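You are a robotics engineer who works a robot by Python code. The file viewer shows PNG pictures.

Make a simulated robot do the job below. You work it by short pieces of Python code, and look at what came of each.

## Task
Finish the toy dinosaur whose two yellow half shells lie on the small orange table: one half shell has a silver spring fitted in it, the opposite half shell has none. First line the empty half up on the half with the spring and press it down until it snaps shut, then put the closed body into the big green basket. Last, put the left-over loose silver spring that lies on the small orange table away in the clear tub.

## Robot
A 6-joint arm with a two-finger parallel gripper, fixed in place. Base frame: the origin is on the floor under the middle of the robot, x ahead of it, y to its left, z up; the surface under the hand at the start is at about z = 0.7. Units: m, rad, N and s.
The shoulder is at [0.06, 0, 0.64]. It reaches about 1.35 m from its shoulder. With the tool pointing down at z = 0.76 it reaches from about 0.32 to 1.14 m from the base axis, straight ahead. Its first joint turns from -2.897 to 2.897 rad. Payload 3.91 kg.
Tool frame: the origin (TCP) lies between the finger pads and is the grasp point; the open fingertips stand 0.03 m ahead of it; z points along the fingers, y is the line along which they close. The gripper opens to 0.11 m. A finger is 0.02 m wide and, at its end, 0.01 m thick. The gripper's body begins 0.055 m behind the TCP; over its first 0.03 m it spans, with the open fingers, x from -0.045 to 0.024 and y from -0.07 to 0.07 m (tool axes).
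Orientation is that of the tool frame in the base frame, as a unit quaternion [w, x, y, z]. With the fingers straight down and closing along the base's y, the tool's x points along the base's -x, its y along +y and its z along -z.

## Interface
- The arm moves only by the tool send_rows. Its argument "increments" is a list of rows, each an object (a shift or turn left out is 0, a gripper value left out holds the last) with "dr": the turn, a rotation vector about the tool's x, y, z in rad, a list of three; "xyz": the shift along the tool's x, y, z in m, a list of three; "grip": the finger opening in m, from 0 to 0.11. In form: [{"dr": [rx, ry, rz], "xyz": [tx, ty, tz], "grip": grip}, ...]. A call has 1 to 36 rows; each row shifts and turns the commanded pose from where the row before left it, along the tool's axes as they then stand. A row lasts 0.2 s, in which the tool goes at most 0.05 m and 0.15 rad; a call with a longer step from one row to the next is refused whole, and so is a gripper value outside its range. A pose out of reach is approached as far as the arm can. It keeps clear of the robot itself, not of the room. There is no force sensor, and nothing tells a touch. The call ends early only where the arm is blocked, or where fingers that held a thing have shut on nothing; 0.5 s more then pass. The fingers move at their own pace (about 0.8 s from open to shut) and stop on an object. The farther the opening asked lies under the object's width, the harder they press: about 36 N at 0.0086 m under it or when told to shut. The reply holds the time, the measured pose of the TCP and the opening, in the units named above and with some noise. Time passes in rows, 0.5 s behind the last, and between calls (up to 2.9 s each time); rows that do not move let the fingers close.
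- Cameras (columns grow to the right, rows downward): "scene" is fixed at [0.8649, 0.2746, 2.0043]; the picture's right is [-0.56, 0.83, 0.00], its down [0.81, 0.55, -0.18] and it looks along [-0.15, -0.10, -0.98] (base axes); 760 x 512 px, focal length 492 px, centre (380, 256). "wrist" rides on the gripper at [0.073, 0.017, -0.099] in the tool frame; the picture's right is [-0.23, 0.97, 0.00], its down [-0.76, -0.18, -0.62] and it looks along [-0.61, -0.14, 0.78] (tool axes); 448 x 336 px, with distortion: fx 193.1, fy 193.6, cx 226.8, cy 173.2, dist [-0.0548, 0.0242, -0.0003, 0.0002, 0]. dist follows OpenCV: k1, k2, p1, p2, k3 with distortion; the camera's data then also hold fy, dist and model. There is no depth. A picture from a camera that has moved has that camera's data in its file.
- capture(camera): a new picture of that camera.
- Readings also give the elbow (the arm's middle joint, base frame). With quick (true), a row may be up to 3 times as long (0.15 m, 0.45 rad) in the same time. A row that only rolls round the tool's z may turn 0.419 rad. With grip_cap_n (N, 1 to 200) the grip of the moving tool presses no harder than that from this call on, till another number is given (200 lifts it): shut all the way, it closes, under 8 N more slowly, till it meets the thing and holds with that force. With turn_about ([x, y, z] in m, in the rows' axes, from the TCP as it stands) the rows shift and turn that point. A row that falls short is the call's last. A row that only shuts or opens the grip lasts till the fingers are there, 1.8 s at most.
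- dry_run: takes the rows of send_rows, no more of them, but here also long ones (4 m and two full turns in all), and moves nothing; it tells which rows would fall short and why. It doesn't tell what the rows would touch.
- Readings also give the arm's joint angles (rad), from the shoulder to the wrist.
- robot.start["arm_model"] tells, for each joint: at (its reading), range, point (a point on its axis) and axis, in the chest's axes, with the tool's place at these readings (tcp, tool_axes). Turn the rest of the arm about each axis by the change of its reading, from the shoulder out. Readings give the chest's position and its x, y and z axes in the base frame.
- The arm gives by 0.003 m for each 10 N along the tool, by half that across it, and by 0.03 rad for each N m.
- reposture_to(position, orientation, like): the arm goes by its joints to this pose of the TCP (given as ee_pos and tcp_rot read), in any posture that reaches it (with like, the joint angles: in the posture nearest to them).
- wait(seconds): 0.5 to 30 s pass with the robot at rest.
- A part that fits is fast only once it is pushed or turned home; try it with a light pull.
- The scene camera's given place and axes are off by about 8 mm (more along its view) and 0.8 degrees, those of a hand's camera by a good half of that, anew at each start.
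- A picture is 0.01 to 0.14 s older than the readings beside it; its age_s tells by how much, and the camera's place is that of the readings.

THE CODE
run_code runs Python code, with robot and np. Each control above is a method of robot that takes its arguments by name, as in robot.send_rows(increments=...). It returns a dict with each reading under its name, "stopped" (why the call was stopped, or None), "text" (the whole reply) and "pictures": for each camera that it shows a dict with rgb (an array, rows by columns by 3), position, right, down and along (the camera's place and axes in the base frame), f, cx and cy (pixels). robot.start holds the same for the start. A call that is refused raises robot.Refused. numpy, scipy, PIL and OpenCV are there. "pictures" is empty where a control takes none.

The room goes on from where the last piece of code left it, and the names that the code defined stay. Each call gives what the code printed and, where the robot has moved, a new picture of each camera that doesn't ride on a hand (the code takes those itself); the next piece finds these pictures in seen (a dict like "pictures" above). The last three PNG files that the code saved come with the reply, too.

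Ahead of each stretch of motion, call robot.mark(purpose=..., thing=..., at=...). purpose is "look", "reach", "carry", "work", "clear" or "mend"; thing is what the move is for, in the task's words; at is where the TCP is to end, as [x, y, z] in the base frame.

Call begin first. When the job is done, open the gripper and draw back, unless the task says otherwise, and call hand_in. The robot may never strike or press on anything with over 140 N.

Request:
begin()

```text
The code runs in /workdir/runs/start0.
clock: 0.0
ee_pos: [0.718, -0.1379, 1.0811]
tcp_rot: [0.0, 0.0, 1.0, -0.001]
opening: 0.11
joint angles: [0.206, 0.129, 0.0, 1.405, -0.002, 1.602, -0.206]
elbow: [0.1793, -0.025, 1.2218]
chest position: [0.0618, 0.0001, 0.6394]
chest axes: [[1.0, 0.0004, -0.0036], [-0.0004, 1.0, 0.0006], [0.0036, -0.0006, 1.0]]
at 0 s; pictures: scene
```

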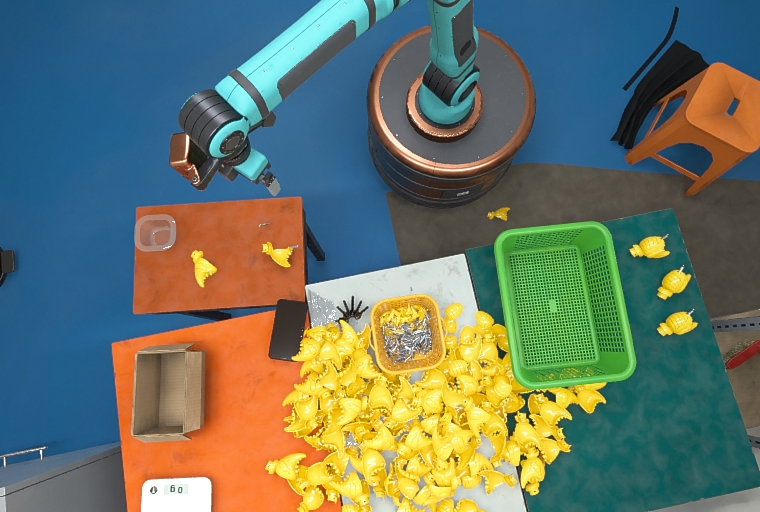

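```python
import numpy as np, cv2
from PIL import Image
print({k:(v if k not in('pictures',) else list(v.keys())) for k,v in robot.start.items()})
s=robot.capture(camera='scene'); w=robot.capture(camera='wrist')
S=s['pictures']['scene']; W=w['pictures']['wrist']
print({k:v for k,v in S.items() if k!='rgb'}); print({k:v for k,v in W.items() if k!='rgb'})
def crop(p,box,sc,name):
    im=Image.fromarray(np.asarray(p['rgb']).astype('uint8')).crop(box)
    im.resize((im.width*sc,im.height*sc),Image.BICUBIC).save(name)
crop(S,(120,180,330,330),6,'a.png')
crop(W,(0,0,448,336),3,'b.png')
```

```text
{'stopped': None, 'text': 'clock: 0.0\nee_pos: [0.718, -0.1379, 1.0811]\ntcp_rot: [0.0, 0.0, 1.0, -0.001]\nopening: 0.11\njoint angles: [0.206, 0.129, 0.0, 1.405, -0.002, 1.602, -0.206]\nelbow: [0.1793, -0.025, 1.2218]\nchest position: [0.0618, 0.0001, 0.6394]\nchest axes: [[1.0, 0.0004, -0.0036], [-0.0004, 1.0, 0.0006], [0.0036, -0.0006, 1.0]]', 'clock': 0.0, 'ee_pos': [0.718, -0.1379, 1.0811], 'tcp_rot': [0.0, 0.0, 1.0, -0.001], 'opening': 0.11, 'joint angles': [0.206, 0.129, 0.0, 1.405, -0.002, 1.602, -0.206], 'elbow': [0.1793, -0.025, 1.2218], 'chest position': [0.0618, 0.0001, 0.6394], 'chest axes': [[1.0, 0.0004, -0.0036], [-0.0004, 1.0, 0.0006], [0.0036, -0.0006, 1.0]], 'pictures': ['scene', 'wrist'], 'arm_model': {'at': [0.2063, 0.12898, 0.0, 1.40569, -0.00087, 1.60291, -0.2063], 'range': [[-2.86234, 2.86234], [-1.46608, 2.05949], [0.0, 0.0], [0.03491, 2.56563], [-2.86234, 2.86234], [-2.00713, 2.00713], [-3.00197, 3.00197]], 'point': [[-0.0018, 0.0003, -0.1493], [-0.0023, 0.0004, 0.0007], [0.0195, -0.0042, 0.1772], [0.1152, -0.0243, 0.5831], [0.2846, -0.0598, 0.6362], [0.6485, -0.136, 0.651], [0.649, -0.1362, 0.581]], 'axis': [[0.0036, -0.0006, -1.0], [0.2049, 0.9788, 0.0002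], [0.0, 0.0, 0.0], [0.2049, 0.9788, 0.0002], [0.978, -0.2047, 0.0397], [0.2049, 0.9788, -0.0008], [0.0072, -0.0023, -1.0]], 'slides': [False, False, False, False, False, False, False], 'tcp': [0.65, -0.1365, 0.446], 'tool_axes': [[-1.0, 0.0001, -0.0072], [0.0001, 1.0, -0.0023], [0.0072, -0.0023, -1.0]]}}
{'position': array([0.8649, 0.2746, 2.0043]), 'right': array([-0.5588,  0.8293,  0.    ]), 'down': array([ 0.815 ,  0.5492, -0.185 ]), 'along': array([-0.1535, -0.1034, -0.9827]), 'f': 491.6, 'cx': 380.0, 'cy': 256.0, 'age_s': 0.088}
{'position': array([ 0.6461, -0.12  ,  1.1785]), 'right': array([ 0.2294,  0.9733, -0.0012]), 'down': array([ 0.7602, -0.1784,  0.6247]), 'along': array([ 0.6079, -0.1443, -0.7809]), 'f': 193.1, 'cx': 226.8, 'cy': 173.2, 'fy': 193.6, 'dist': array([-0.0548,  0.0242, -0.0003,  0.0002,  0.    ]), 'model': 'radial', 'age_s': 0.029}
at 0 s; pictures: a.png, b.png
```

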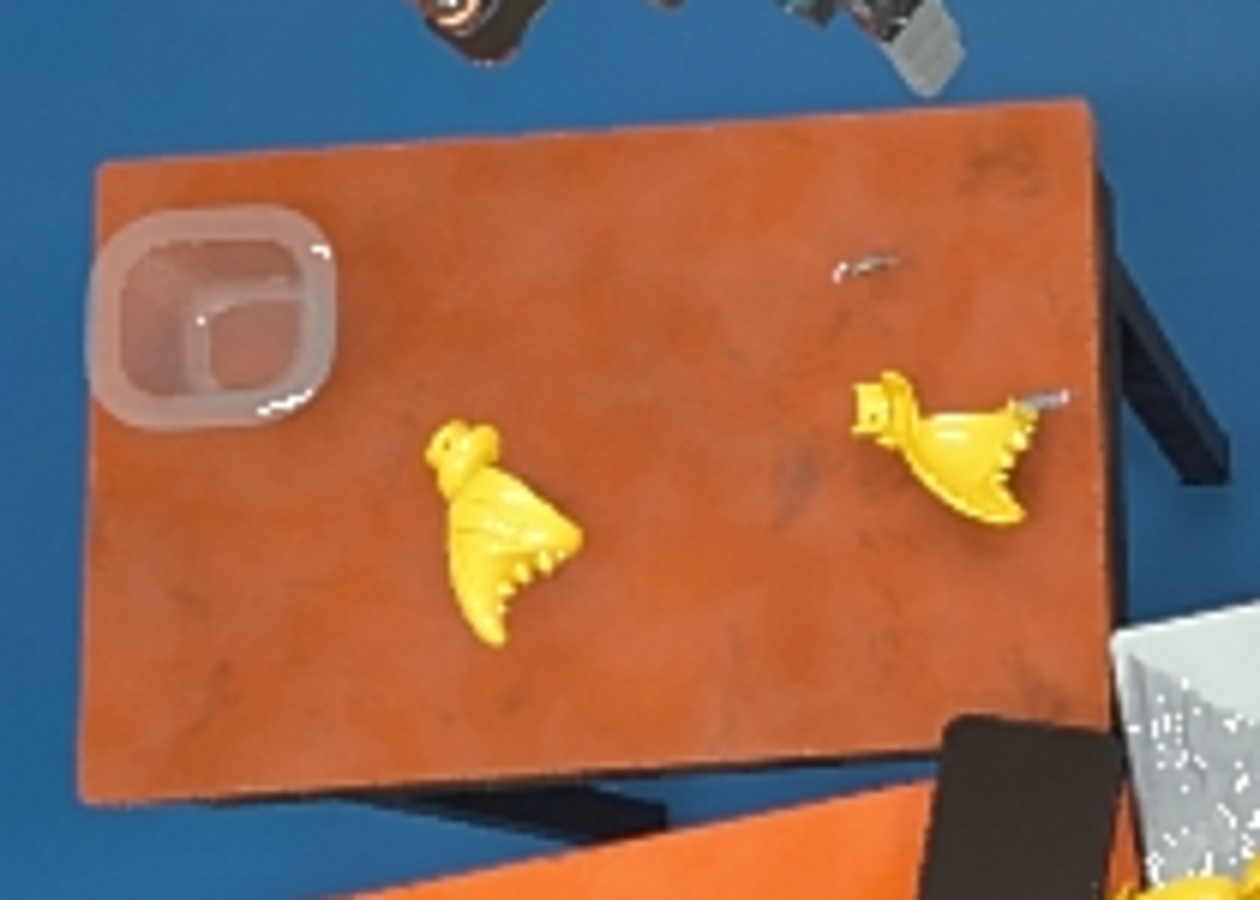

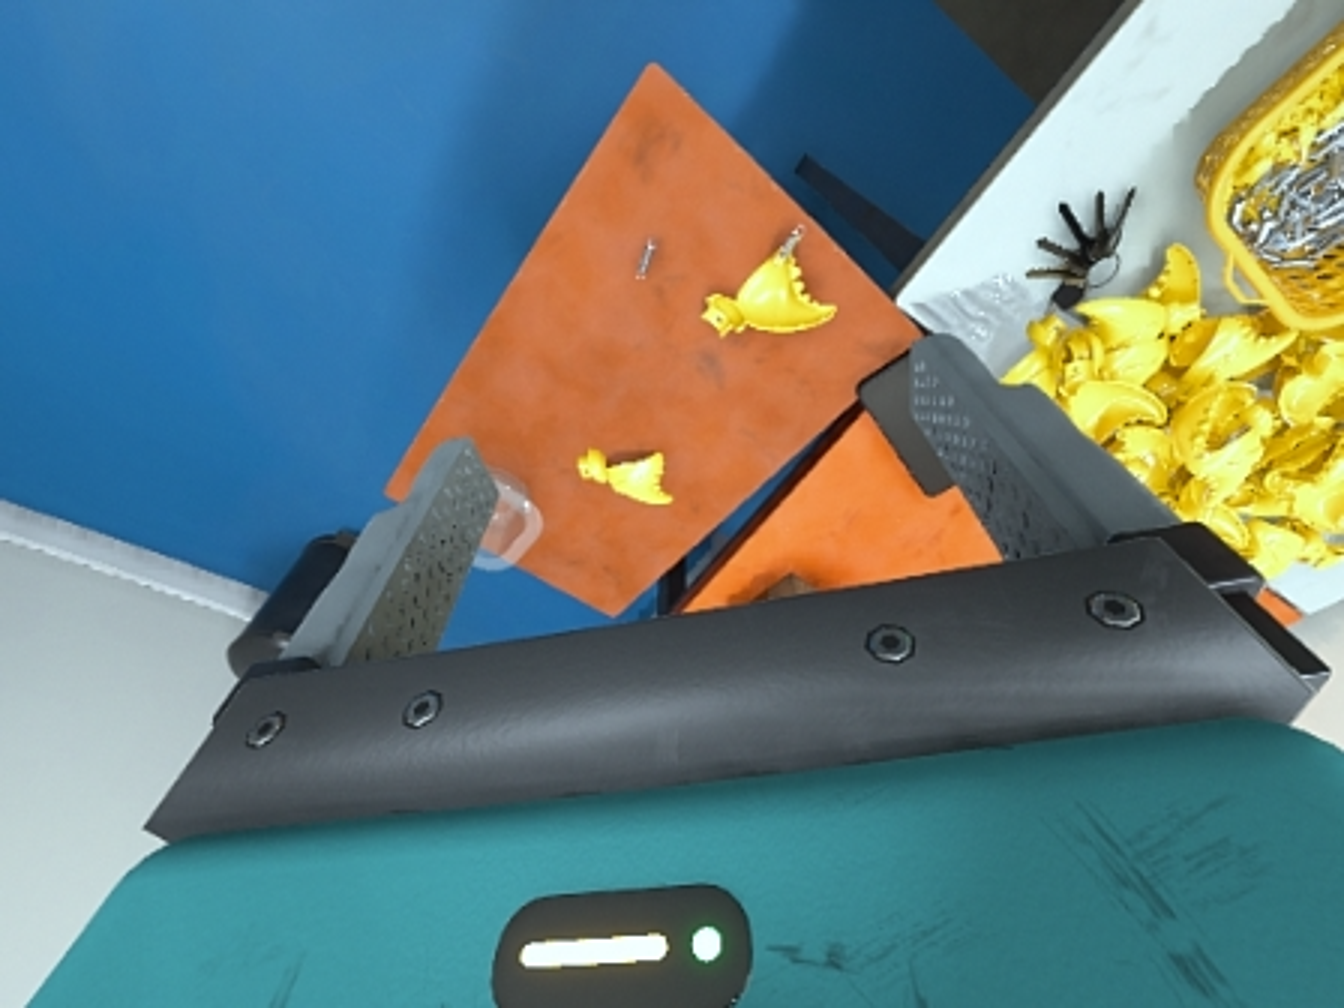

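```python
from scipy.spatial.transform import Rotation as Rot
def ray(p,u,v):
    if 'dist' in p:
        K=np.array([[p['f'],0,p['cx']],[0,p['fy'],p['cy']],[0,0,1]])
        x,y=cv2.undistortPoints(np.array([[[u,v]]],float),K,np.array(p['dist'],float))[0,0]
    else: x,y=(u-p['cx'])/p['f'],(v-p['cy'])/p['f']
    d=x*np.array(p['right'])+y*np.array(p['down'])+np.array(p['along'])
    return np.array(p['position'],float),d/np.linalg.norm(d)
def onz(p,u,v,z):
    o,d=ray(p,u,v); return o+d*(z-o[2])/d[2]
def proj(p,P):
    P=np.atleast_2d(P)-np.array(p['position'])
    x=P@np.array(p['right']);y=P@np.array(p['down']);z=P@np.array(p['along'])
    x=x/z;y=y/z
    if 'dist' in p:
        k1,k2,p1,p2,k3=p['dist'];r2=x*x+y*y;k=1+k1*r2+k2*r2*r2+k3*r2**3
        x,y=x*k+2*p1*x*y+p2*(r2+2*x*x),y*k+p1*(r2+2*y*y)+2*p2*x*y
    return np.stack([p['f']*x+p['cx'],p.get('fy',p['f'])*y+p['cy']],-1)
def tri(rs):
    A=np.zeros((3,3));b=np.zeros(3)
    for o,d in rs:
        M=np.eye(3)-np.outer(d,d);A+=M;b+=M@o
    X=np.linalg.solve(A,b)
    return X,[float(np.linalg.norm(np.cross(X-o,d))) for o,d in rs]
sc=lambda x,y:(120+x/6-.5,180+y/6-.5)
wc=lambda x,y:(x/3-.5,y/3-.5)
for n,a,b in [('c1',(1092,98),(653,60)),('c2',(98,163),(383,493)),('c3',(78,803),(614,617)),('spring',(866,265),(646,258)),('tipS',(1022,517),(835,312)),('sprend',(1067,397),(801,229)),('tipE',(497,645),(671,501)),('cornE',(582,537),(660,453))]:
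    print(n,*tri([ray(S,*sc(*a)),ray(W,*wc(*b))]))
def avg(cam,n=8):
    ps=[robot.capture(camera=cam) for i in range(n)]
    p=dict(ps[-1]['pictures'][cam]); p['rgb']=np.mean([np.asarray(q['pictures'][cam]['rgb'],float) for q in ps],0)
    for k in('position','right','down','along'): p[k]=np.mean([q['pictures'][cam][k] for q in ps],0)
    print('clock',ps[-1].get('clock'))
    return p
print(s.keys(), s['text'])
S0=avg('scene');W0=avg('wrist')
crop(S0,(180,210,310,300),10,'a.png'); crop(W0,(180,60,300,180),9,'b.png'); crop(S0,(610,220,720,350),8,'c.png')
```

```text
c1 [ 0.63891576 -0.13936555  0.69022226] [0.0016984716060775898, 0.0016984716060775005]
c2 [ 0.92190765 -0.51064161  0.68263091] [0.0030099878132621933, 0.0030099878132621256]
c3 [ 1.15738203 -0.32664948  0.68757659] [0.002043229133598799, 0.00204322913359881]
spring [ 0.76139986 -0.17929718  0.68482885] [0.002574813763156692, 0.002574813763156578]
tipS [ 0.81966802 -0.0405543   0.733346  ] [0.0002237948192999029, 0.0002237948192996395]
sprend [ 0.76159199 -0.05870668  0.71437657] [0.0029809611623711667, 0.00298096116237108]
tipE [ 0.99733139 -0.21407813  0.68928444] [0.0013333226717753446, 0.001333322671775222]
cornE [ 0.93674256 -0.21083991  0.69127088] [0.0005632821253440169, 0.000563282125343925]
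dict_keys(['stopped', 'text', 'taken', 'pictures']) taken
clock None
clock None
at 0 s; pictures: a.png, b.png, c.png
```

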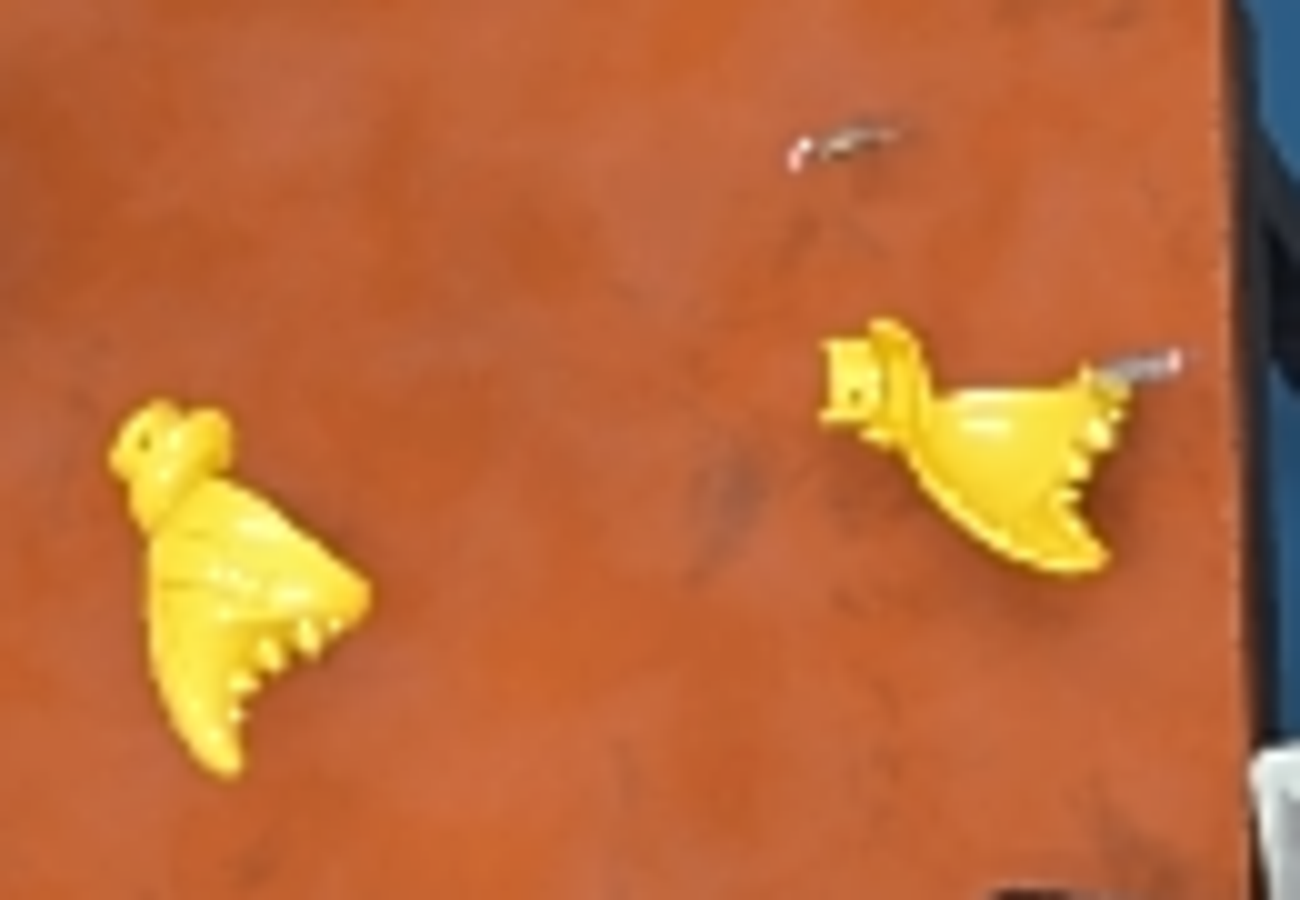

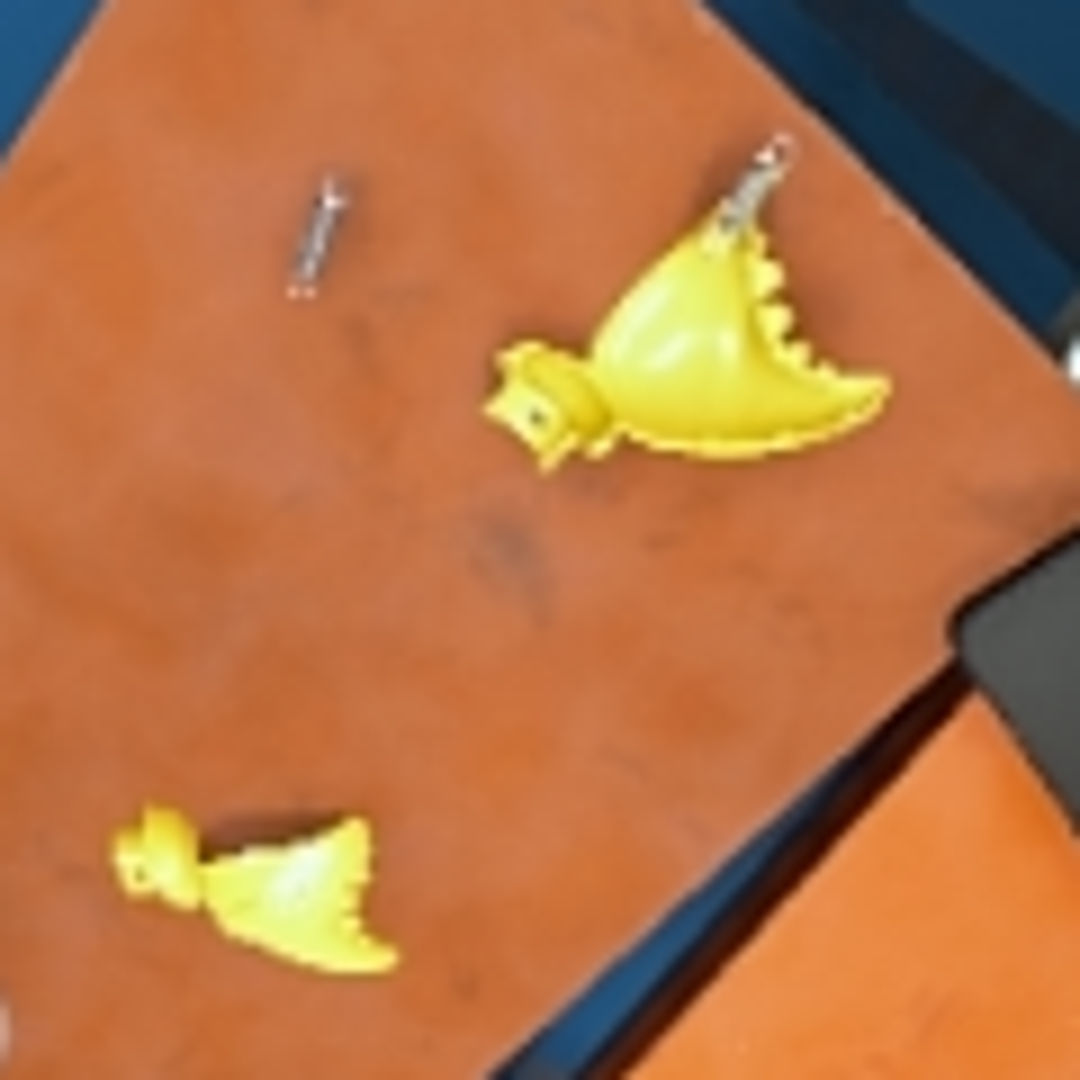

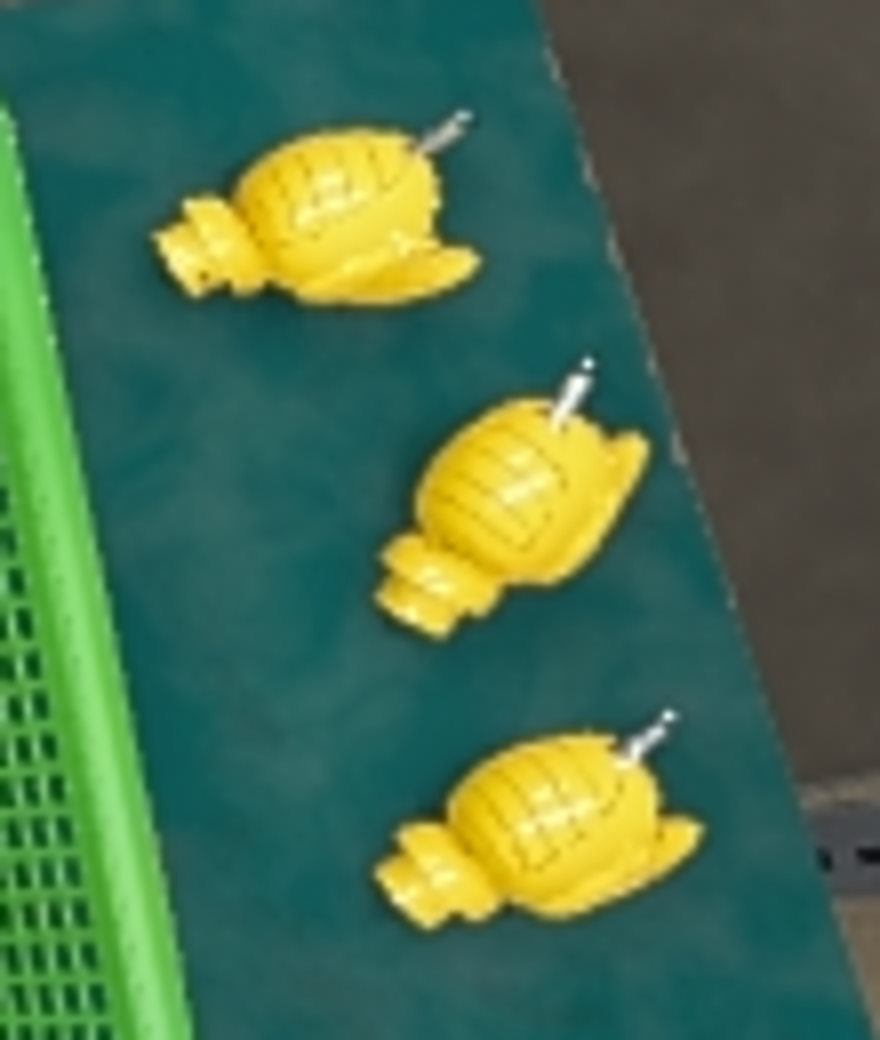

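```python
def ortho(p,cx,cy,z,half=0.08,res=0.0002,grid=0.02):
    n=int(2*half/res)
    # picture: right=+y, down=+x
    ys=cy-half+(np.arange(n)+.5)*res; xs=cx-half+(np.arange(n)+.5)*res
    X,Y=np.meshgrid(xs,ys,indexing='ij')
    uv=proj(p,np.stack([X.ravel(),Y.ravel(),np.full(X.size,z)],1)).reshape(n,n,2).astype('float32')
    im=cv2.remap(np.clip(np.asarray(p['rgb']),0,255).astype('uint8'),uv[...,0],uv[...,1],cv2.INTER_CUBIC)
    if grid:
        ov=im.copy()
        for g in np.arange(np.ceil((cx-half)/grid),np.floor((cx+half)/grid)+1)*grid:
            r=int((g-cx+half)/res);cv2.line(ov,(0,r),(n,r),(0,0,0),1);cv2.putText(ov,'%.2f'%g,(2,r-2),0,.5,(255,255,255),1)
        for g in np.arange(np.ceil((cy-half)/grid),np.floor((cy+half)/grid)+1)*grid:
            r=int((g-cy+half)/res);cv2.line(ov,(r,0),(r,n),(0,0,0),1);cv2.putText(ov,'%.2f'%g,(r+2,14),0,.5,(255,255,255),1)
        im=cv2.addWeighted(im,.5,ov,.5,0)
    return im
Image.fromarray(np.hstack([ortho(S0,.81,-.09,.718),ortho(W0,.81,-.09,.718)])).save('a.png')
Image.fromarray(np.hstack([ortho(S0,.95,-.25,.695),ortho(W0,.95,-.25,.695)])).save('b.png')
crop(S0,(260,290,620,512),4,'c.png')
print(np.abs(S0['rgb']-S['rgb']).mean())
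```

```text
0.6391232139185855
at 0 s; pictures: a.png, b.png, c.png
```

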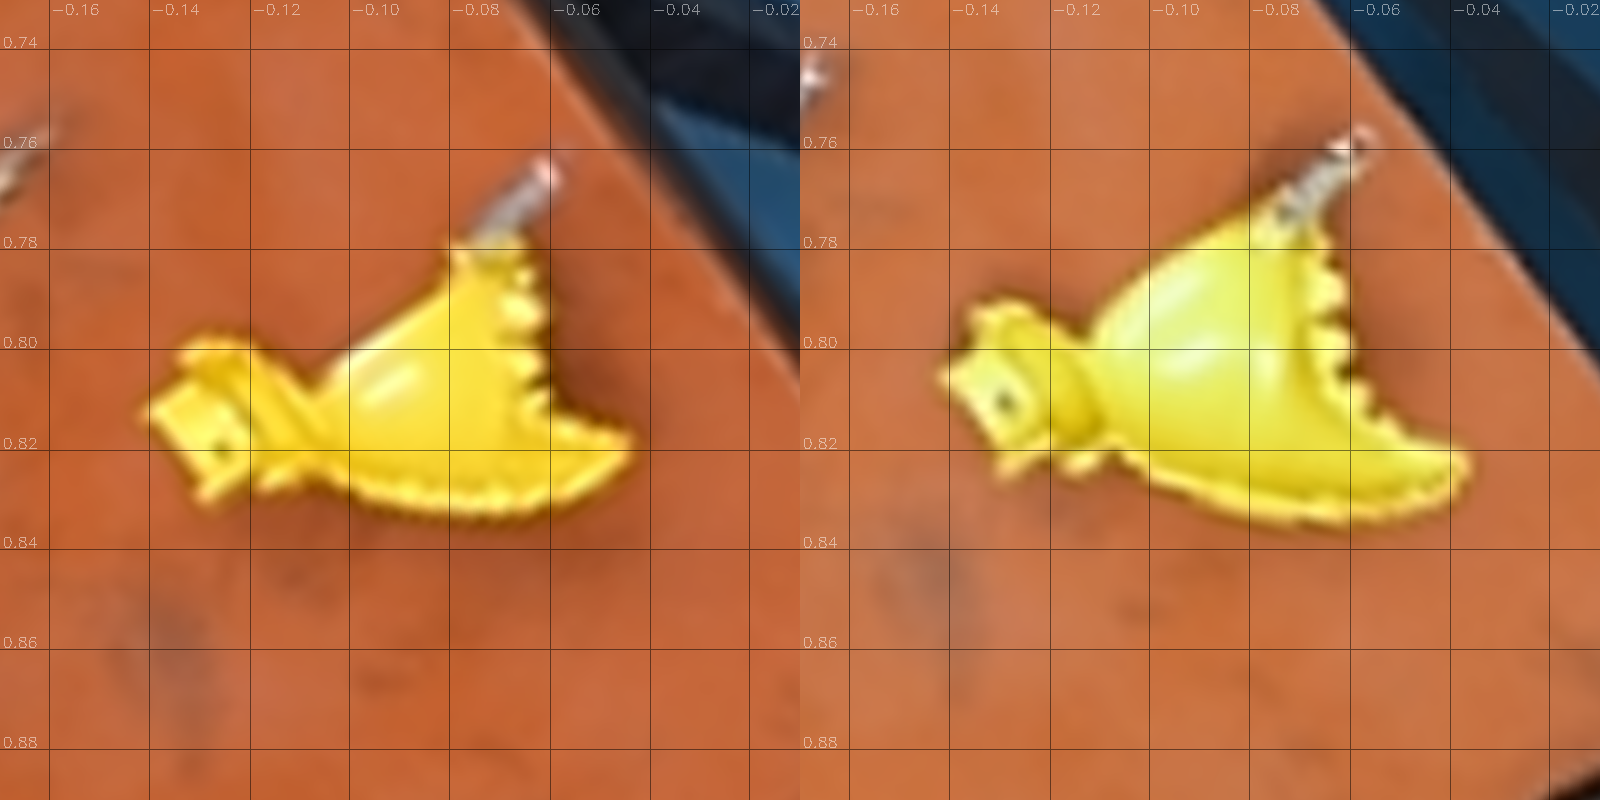

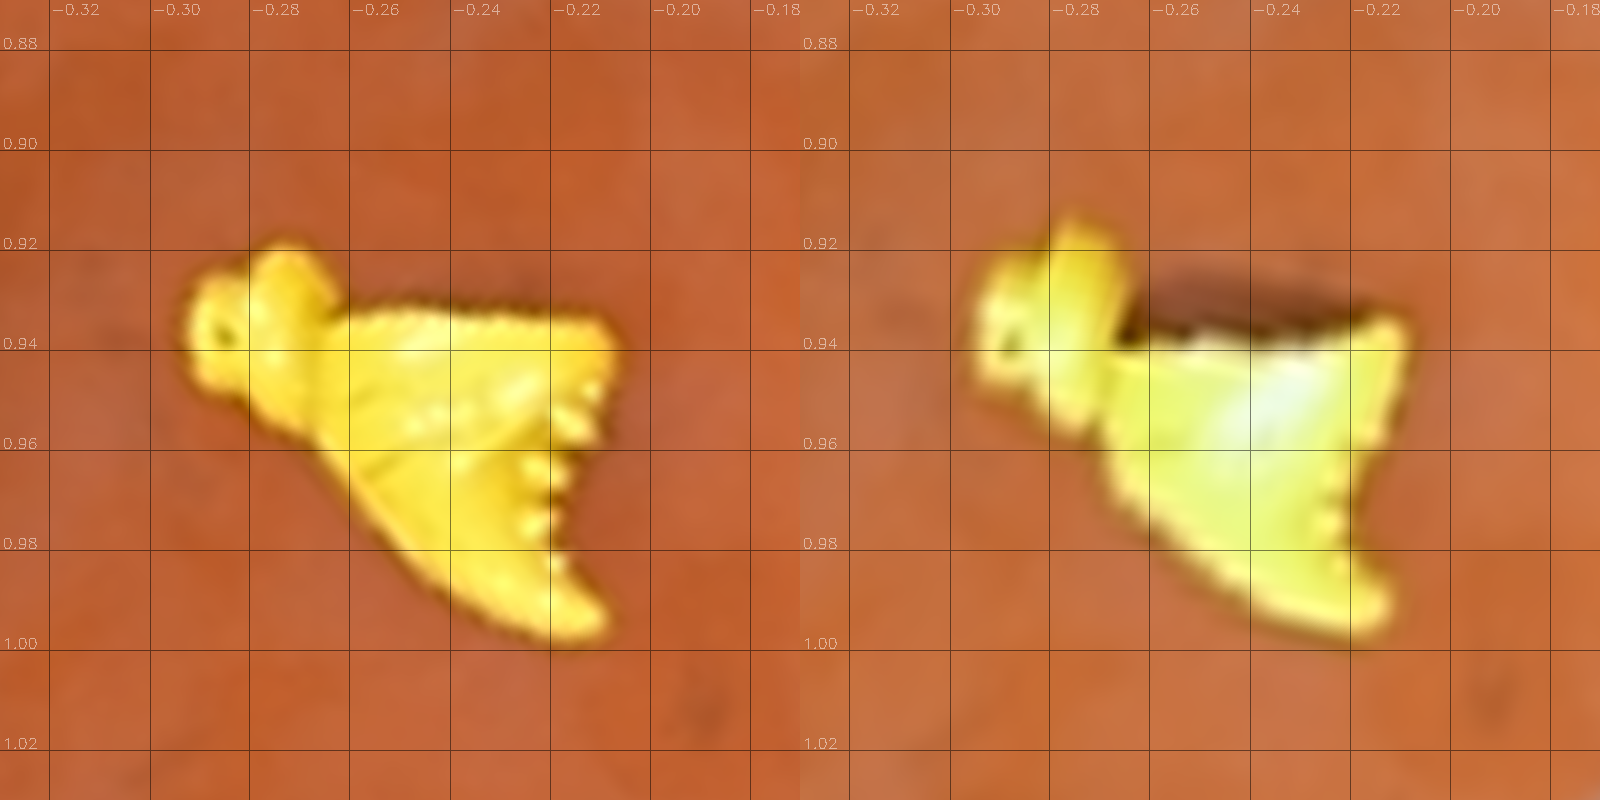

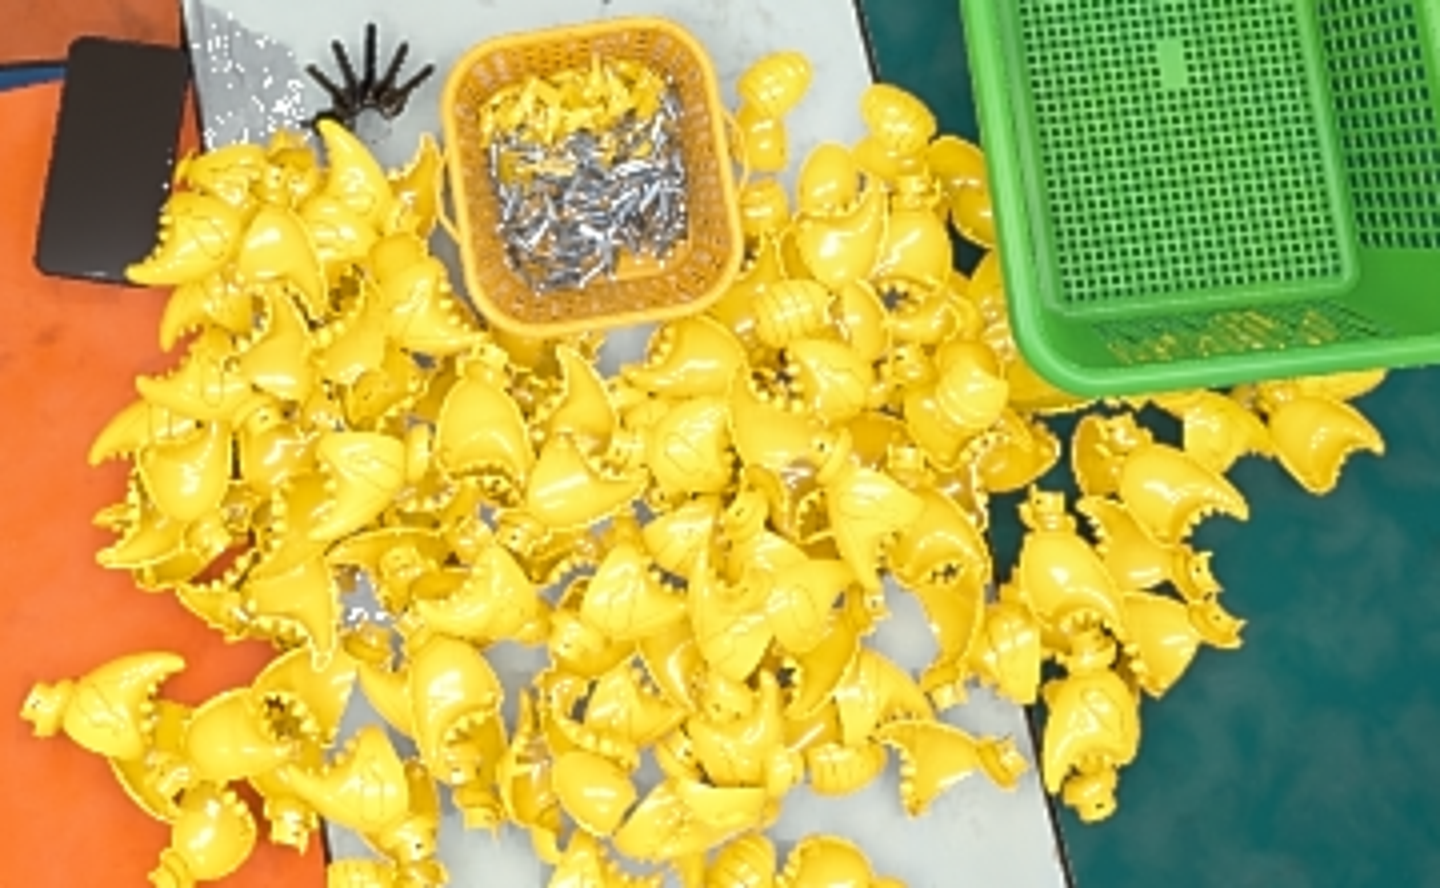

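```python
def q2R(q): return Rot.from_quat([q[1],q[2],q[3],q[0]])
RD=q2R([0,0,1,0])
def Ryaw(deg): return Rot.from_euler('z',deg,degrees=True)*RD
class St: pass
st=St(); st.p=np.array(robot.start['ee_pos']); st.R=q2R(robot.start['tcp_rot']); st.last=robot.start
def rows_for(poses,grips=None):
    p,R=st.p.copy(),st.R; rows=[]
    for i,(P,Q) in enumerate(poses):
        r={'xyz':R.inv().apply(P-p).tolist(),'dr':(R.inv()*Q).as_rotvec().tolist()}
        if grips is not None and grips[i] is not None: r['grip']=float(grips[i])
        rows.append(r); p,R=np.array(P),Q
    return rows
def report(r):
    st.last=r
    e=np.array(r['ee_pos'])-st.p; er=(q2R(r['tcp_rot'])*st.R.inv()).as_rotvec()
    print('t',r['clock'],'pos',r['ee_pos'],'err mm',np.round(e*1e3,1),'rot err',np.round(er,4),'open',r['opening'],'stopped',r['stopped'])
def send(poses,grips=None,**kw):
    r=robot.send_rows(increments=rows_for(poses,grips),**kw)
    st.p,st.R=np.array(poses[-1][0]),poses[-1][1]
    report(r); return r
def line(P,Q=None,v=0.04,w=0.12,n=None,p0=None,R0=None):
    p0=st.p if p0 is None else np.array(p0); R0=st.R if R0 is None else R0
    P=np.array(P,float); Q=R0 if Q is None else Q
    rv=(Q*R0.inv()).as_rotvec()
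    if n is None: n=int(max(2,np.ceil(1.3*np.linalg.norm(P-p0)/v),np.ceil(1.3*np.linalg.norm(rv)/w)))
    t=np.arange(1,n+1)/n; s=.4*t+.6*(3*t*t-2*t**3)
    return [(p0+(P-p0)*a,Rot.from_rotvec(rv*a)*R0) for a in s]
views=[]
def avg(cam,n=6):
    ps=[robot.capture(camera=cam) for i in range(n)]
    p=dict(ps[-1]['pictures'][cam]); p['rgb']=np.mean([np.asarray(q['pictures'][cam]['rgb'],float) for q in ps],0)
    for k in('position','right','down','along'): p[k]=np.mean([q['pictures'][cam][k] for q in ps],0)
    p['tcp']=np.array(st.last['ee_pos']);p['R']=q2R(st.last['tcp_rot']);p['cp']=st.p.copy();p['cR']=st.R
    return p
W0=avg('wrist')
robot.mark(purpose='reach',thing='empty half shell',at=[0.945,-0.25,0.722])
r=send(line([0.82,-0.17,0.87],Ryaw(-4)))
print(r['text'],r['pictures'].keys())
W1=avg('wrist'); crop(W1,(0,0,448,336),3,'a.png')
```

```text
t 2.9 pos [0.8168, -0.1696, 0.8693] err mm [-3.2  0.4 -0.7] rot err [0.0021 0.0019 0.0058] open 0.11 stopped None
clock: 2.9
ee_pos: [0.8168, -0.1696, 0.8693]
tcp_rot: [-0.001, 0.032, 0.999, 0.001]
opening: 0.11
joint angles: [0.22, 0.325, 0.0, 1.529, 0.002, 1.285, -0.155]
elbow: [0.2874, -0.0492, 1.1879]
joints allow a turn about the tool's z of: [3.142, -2.793]
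chest position: [0.0623, -0.0001, 0.6393]
chest axes: [[1.0, 0.0, -0.0044], [0.0, 1.0, 0.0008], [0.0044, -0.0008, 1.0]] dict_keys([])
at 3 s; pictures: scene, a.png
```

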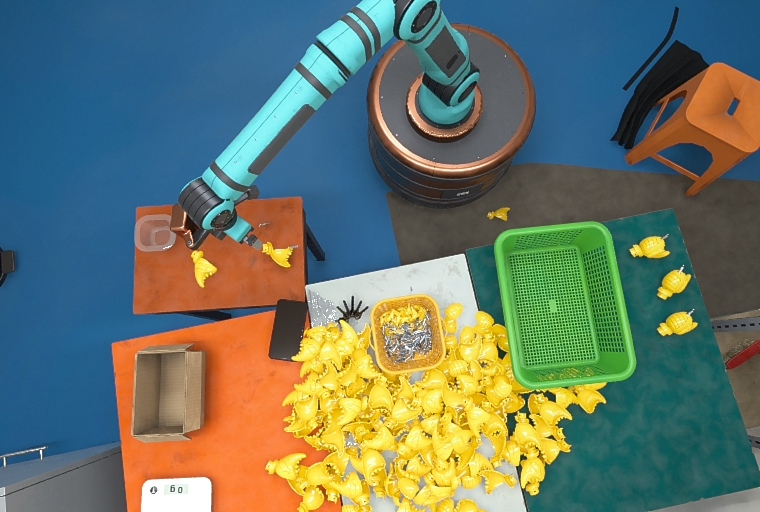

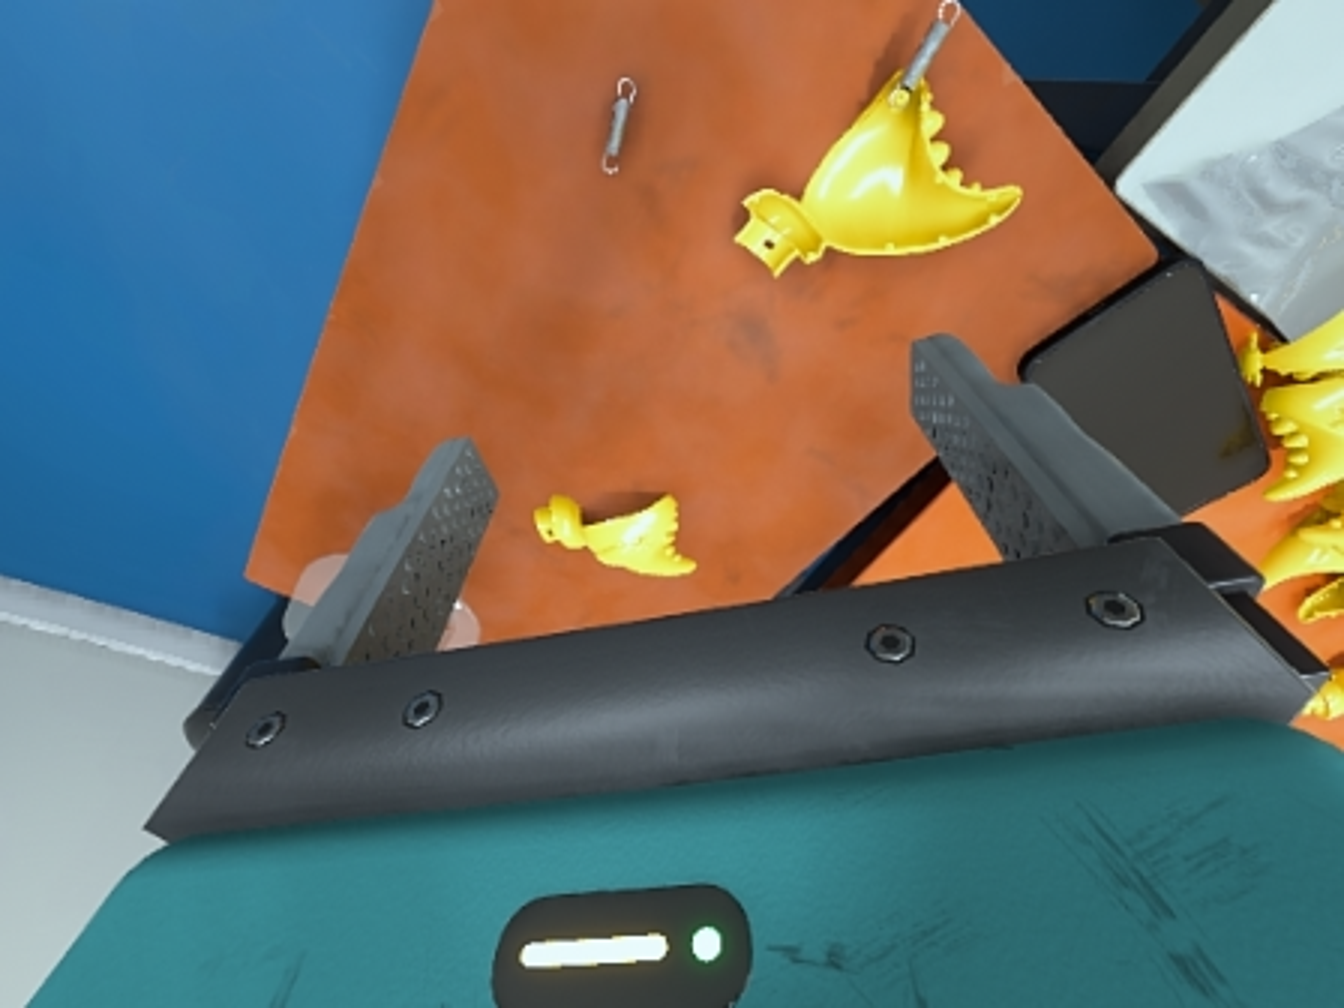

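```python
def zoom(p,box,sc,name=None,pts=None,step=10,enh=False):
    a=np.clip(np.asarray(p['rgb']),0,255).astype('uint8')
    im=np.array(Image.fromarray(a).crop(box).resize(((box[2]-box[0])*sc,(box[3]-box[1])*sc),Image.BICUBIC))
    for u in range(-(-box[0]//step)*step,box[2],step):
        x=int((u-box[0]+.5)*sc);cv2.line(im,(x,0),(x,8),(255,255,255),1);cv2.putText(im,str(u),(x-12,22),0,.45,(255,255,255),1)
    for v in range(-(-box[1]//step)*step,box[3],step):
        y=int((v-box[1]+.5)*sc);cv2.line(im,(0,y),(8,y),(255,255,255),1);cv2.putText(im,str(v),(10,y+4),0,.45,(255,255,255),1)
    if pts is not None:
        for k,P in enumerate(pts):
            for u,v in np.atleast_2d(P): cv2.circle(im,(int((u-box[0]+.5)*sc),int((v-box[1]+.5)*sc)),2,[(0,0,255),(255,0,255),(0,160,0),(0,0,0)][k%4],-1)
    if name: Image.fromarray(im).save(name)
    return im
zoom(W1,(235,0,350,100),11,'a.png'); zoom(W0,(225,70,285,120),20,'b.png')
Image.fromarray(np.hstack([ortho(W0,.81,-.09,.718),ortho(W1,.81,-.09,.718)])).save('c.png')
for p in (W0,W1):
    print(p['position'], p['R'].inv().apply(p['position']-p['tcp']), p['R'].inv().apply([p['right'],p['down'],p['along']]))
print([robot.capture(camera='wrist')['pictures']['wrist']['position'] for i in range(4)])
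```

```text
[ 0.6461 -0.12    1.1785] [ 0.0719      0.01770516 -0.09743561] [[-2.29400000e-01  9.73300453e-01 -7.46600453e-04]
 [-7.60200000e-01 -1.79649042e-01 -6.24341951e-01]
 [-6.07900000e-01 -1.42737913e-01  7.81187038e-01]]
[ 0.7469 -0.1466  0.9682] [ 0.07143261  0.01867064 -0.09871681] [[-2.26941692e-01  9.73820838e-01  4.16795942e-04]
 [-7.61099174e-01 -1.77268478e-01 -6.23916584e-01]
 [-6.07642265e-01 -1.41917139e-01  7.81374215e-01]]
[array([ 0.7469, -0.1466,  0.9682]), array([ 0.7469, -0.1466,  0.9682]), array([ 0.7469, -0.1466,  0.9682]), array([ 0.7469, -0.1466,  0.9682])]
at 3 s; pictures: a.png, b.png, c.png
```

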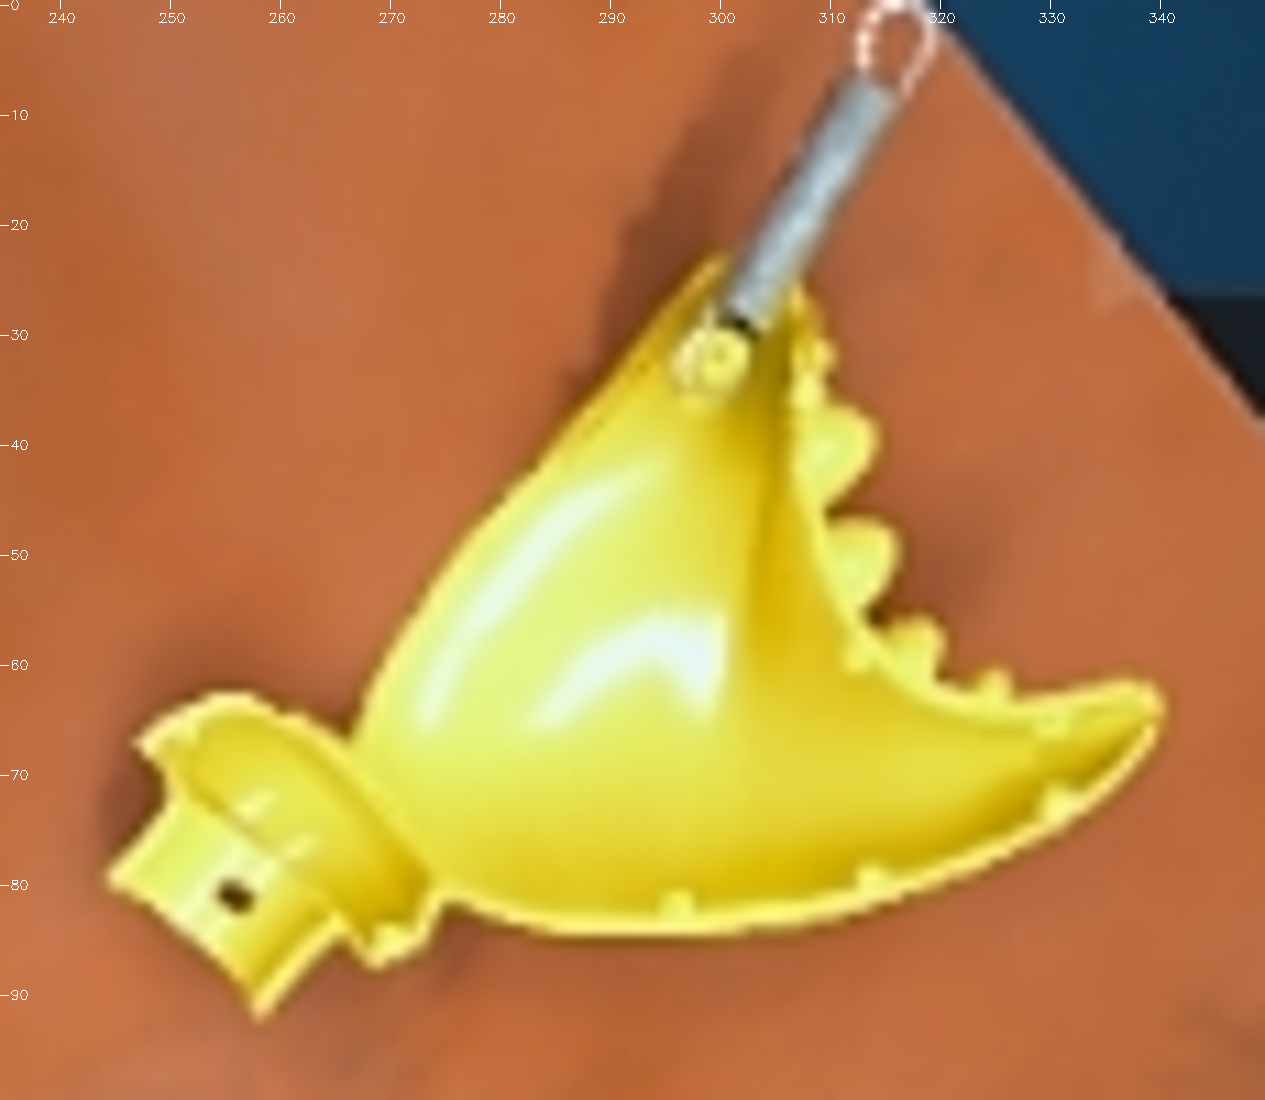

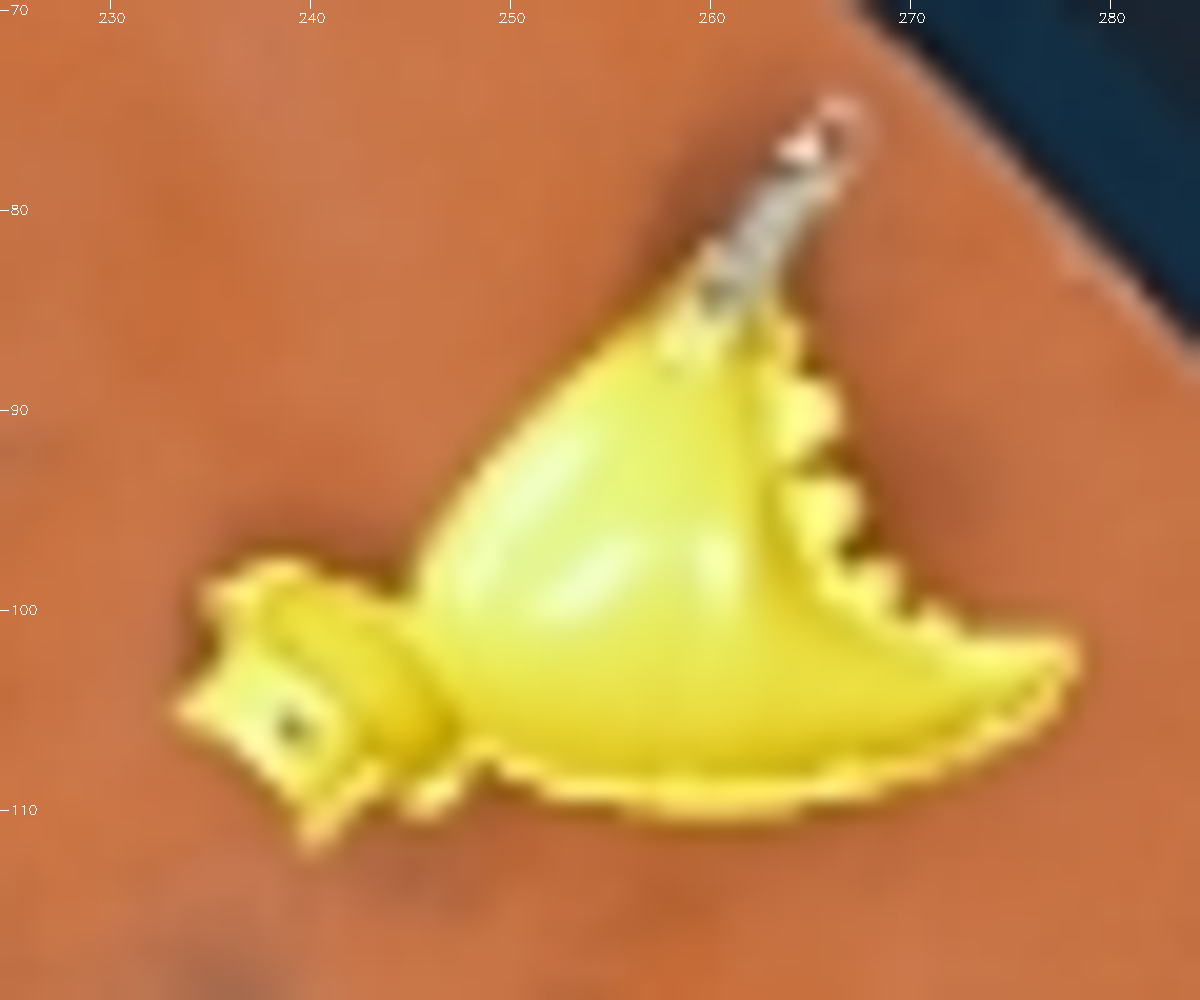

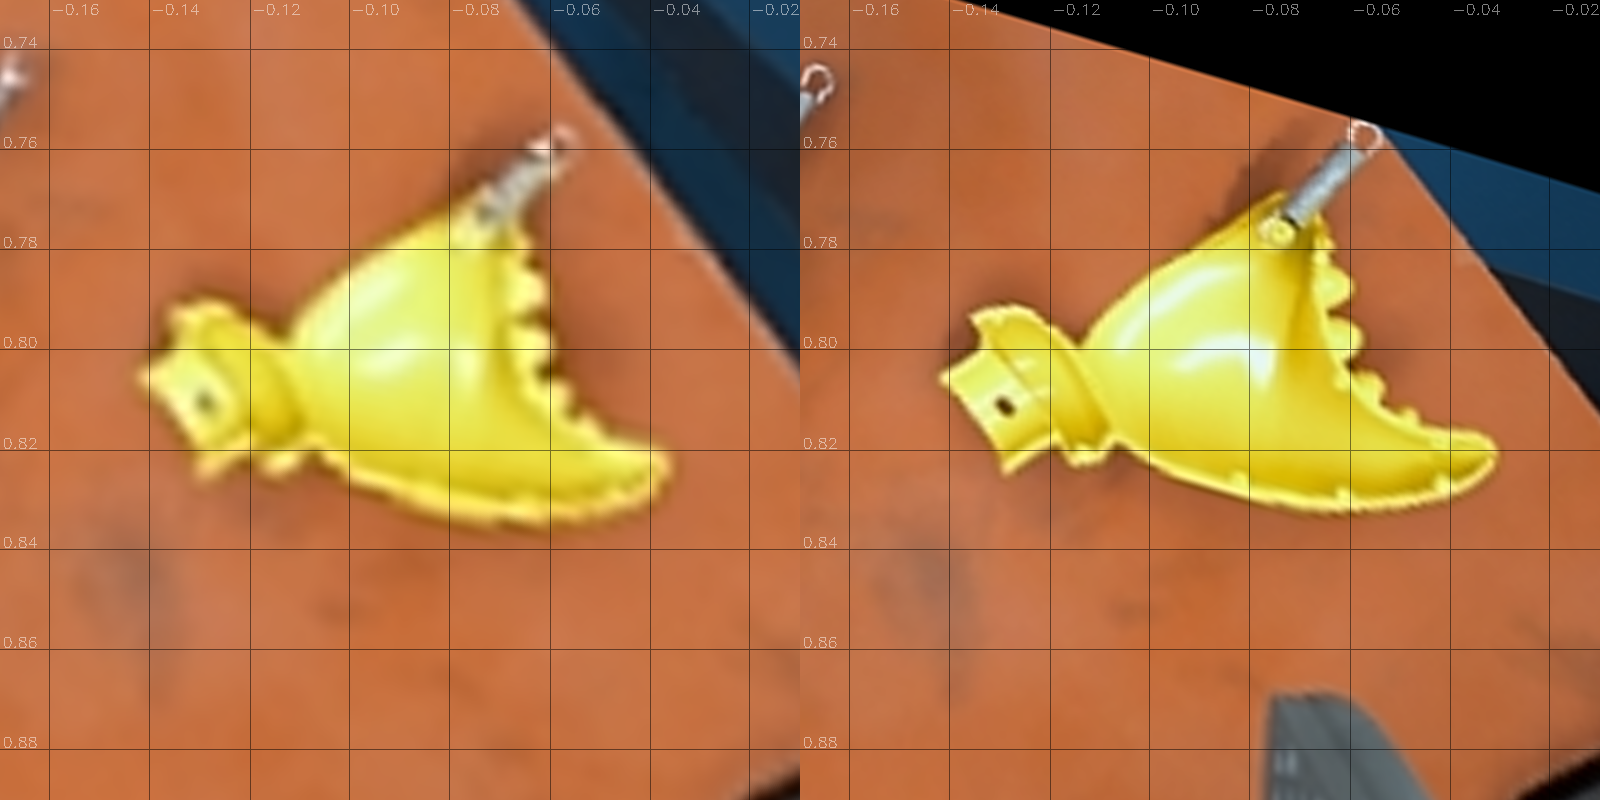

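```python
r=send(line([0.925,-0.235,0.785],Ryaw(-8)))
W2=avg('wrist'); crop(W2,(0,0,448,336),3,'a.png')
c=proj(W2,[0.955,-0.25,0.70])[0].astype(int)
zoom(W2,(c[0]-55,c[1]-40,c[0]+55,c[1]+40),12,'b.png')
Image.fromarray(np.hstack([ortho(W1,.95,-.25,.69),ortho(W2,.95,-.25,.69)])).save('c.png')
```

```text
t 4.5 pos [0.9232, -0.2333, 0.7847] err mm [-1.8  1.7 -0.3] rot err [ 0.0019 -0.0021 -0.0026] open 0.11 stopped None
at 5 s; pictures: scene, a.png, b.png, c.png
```

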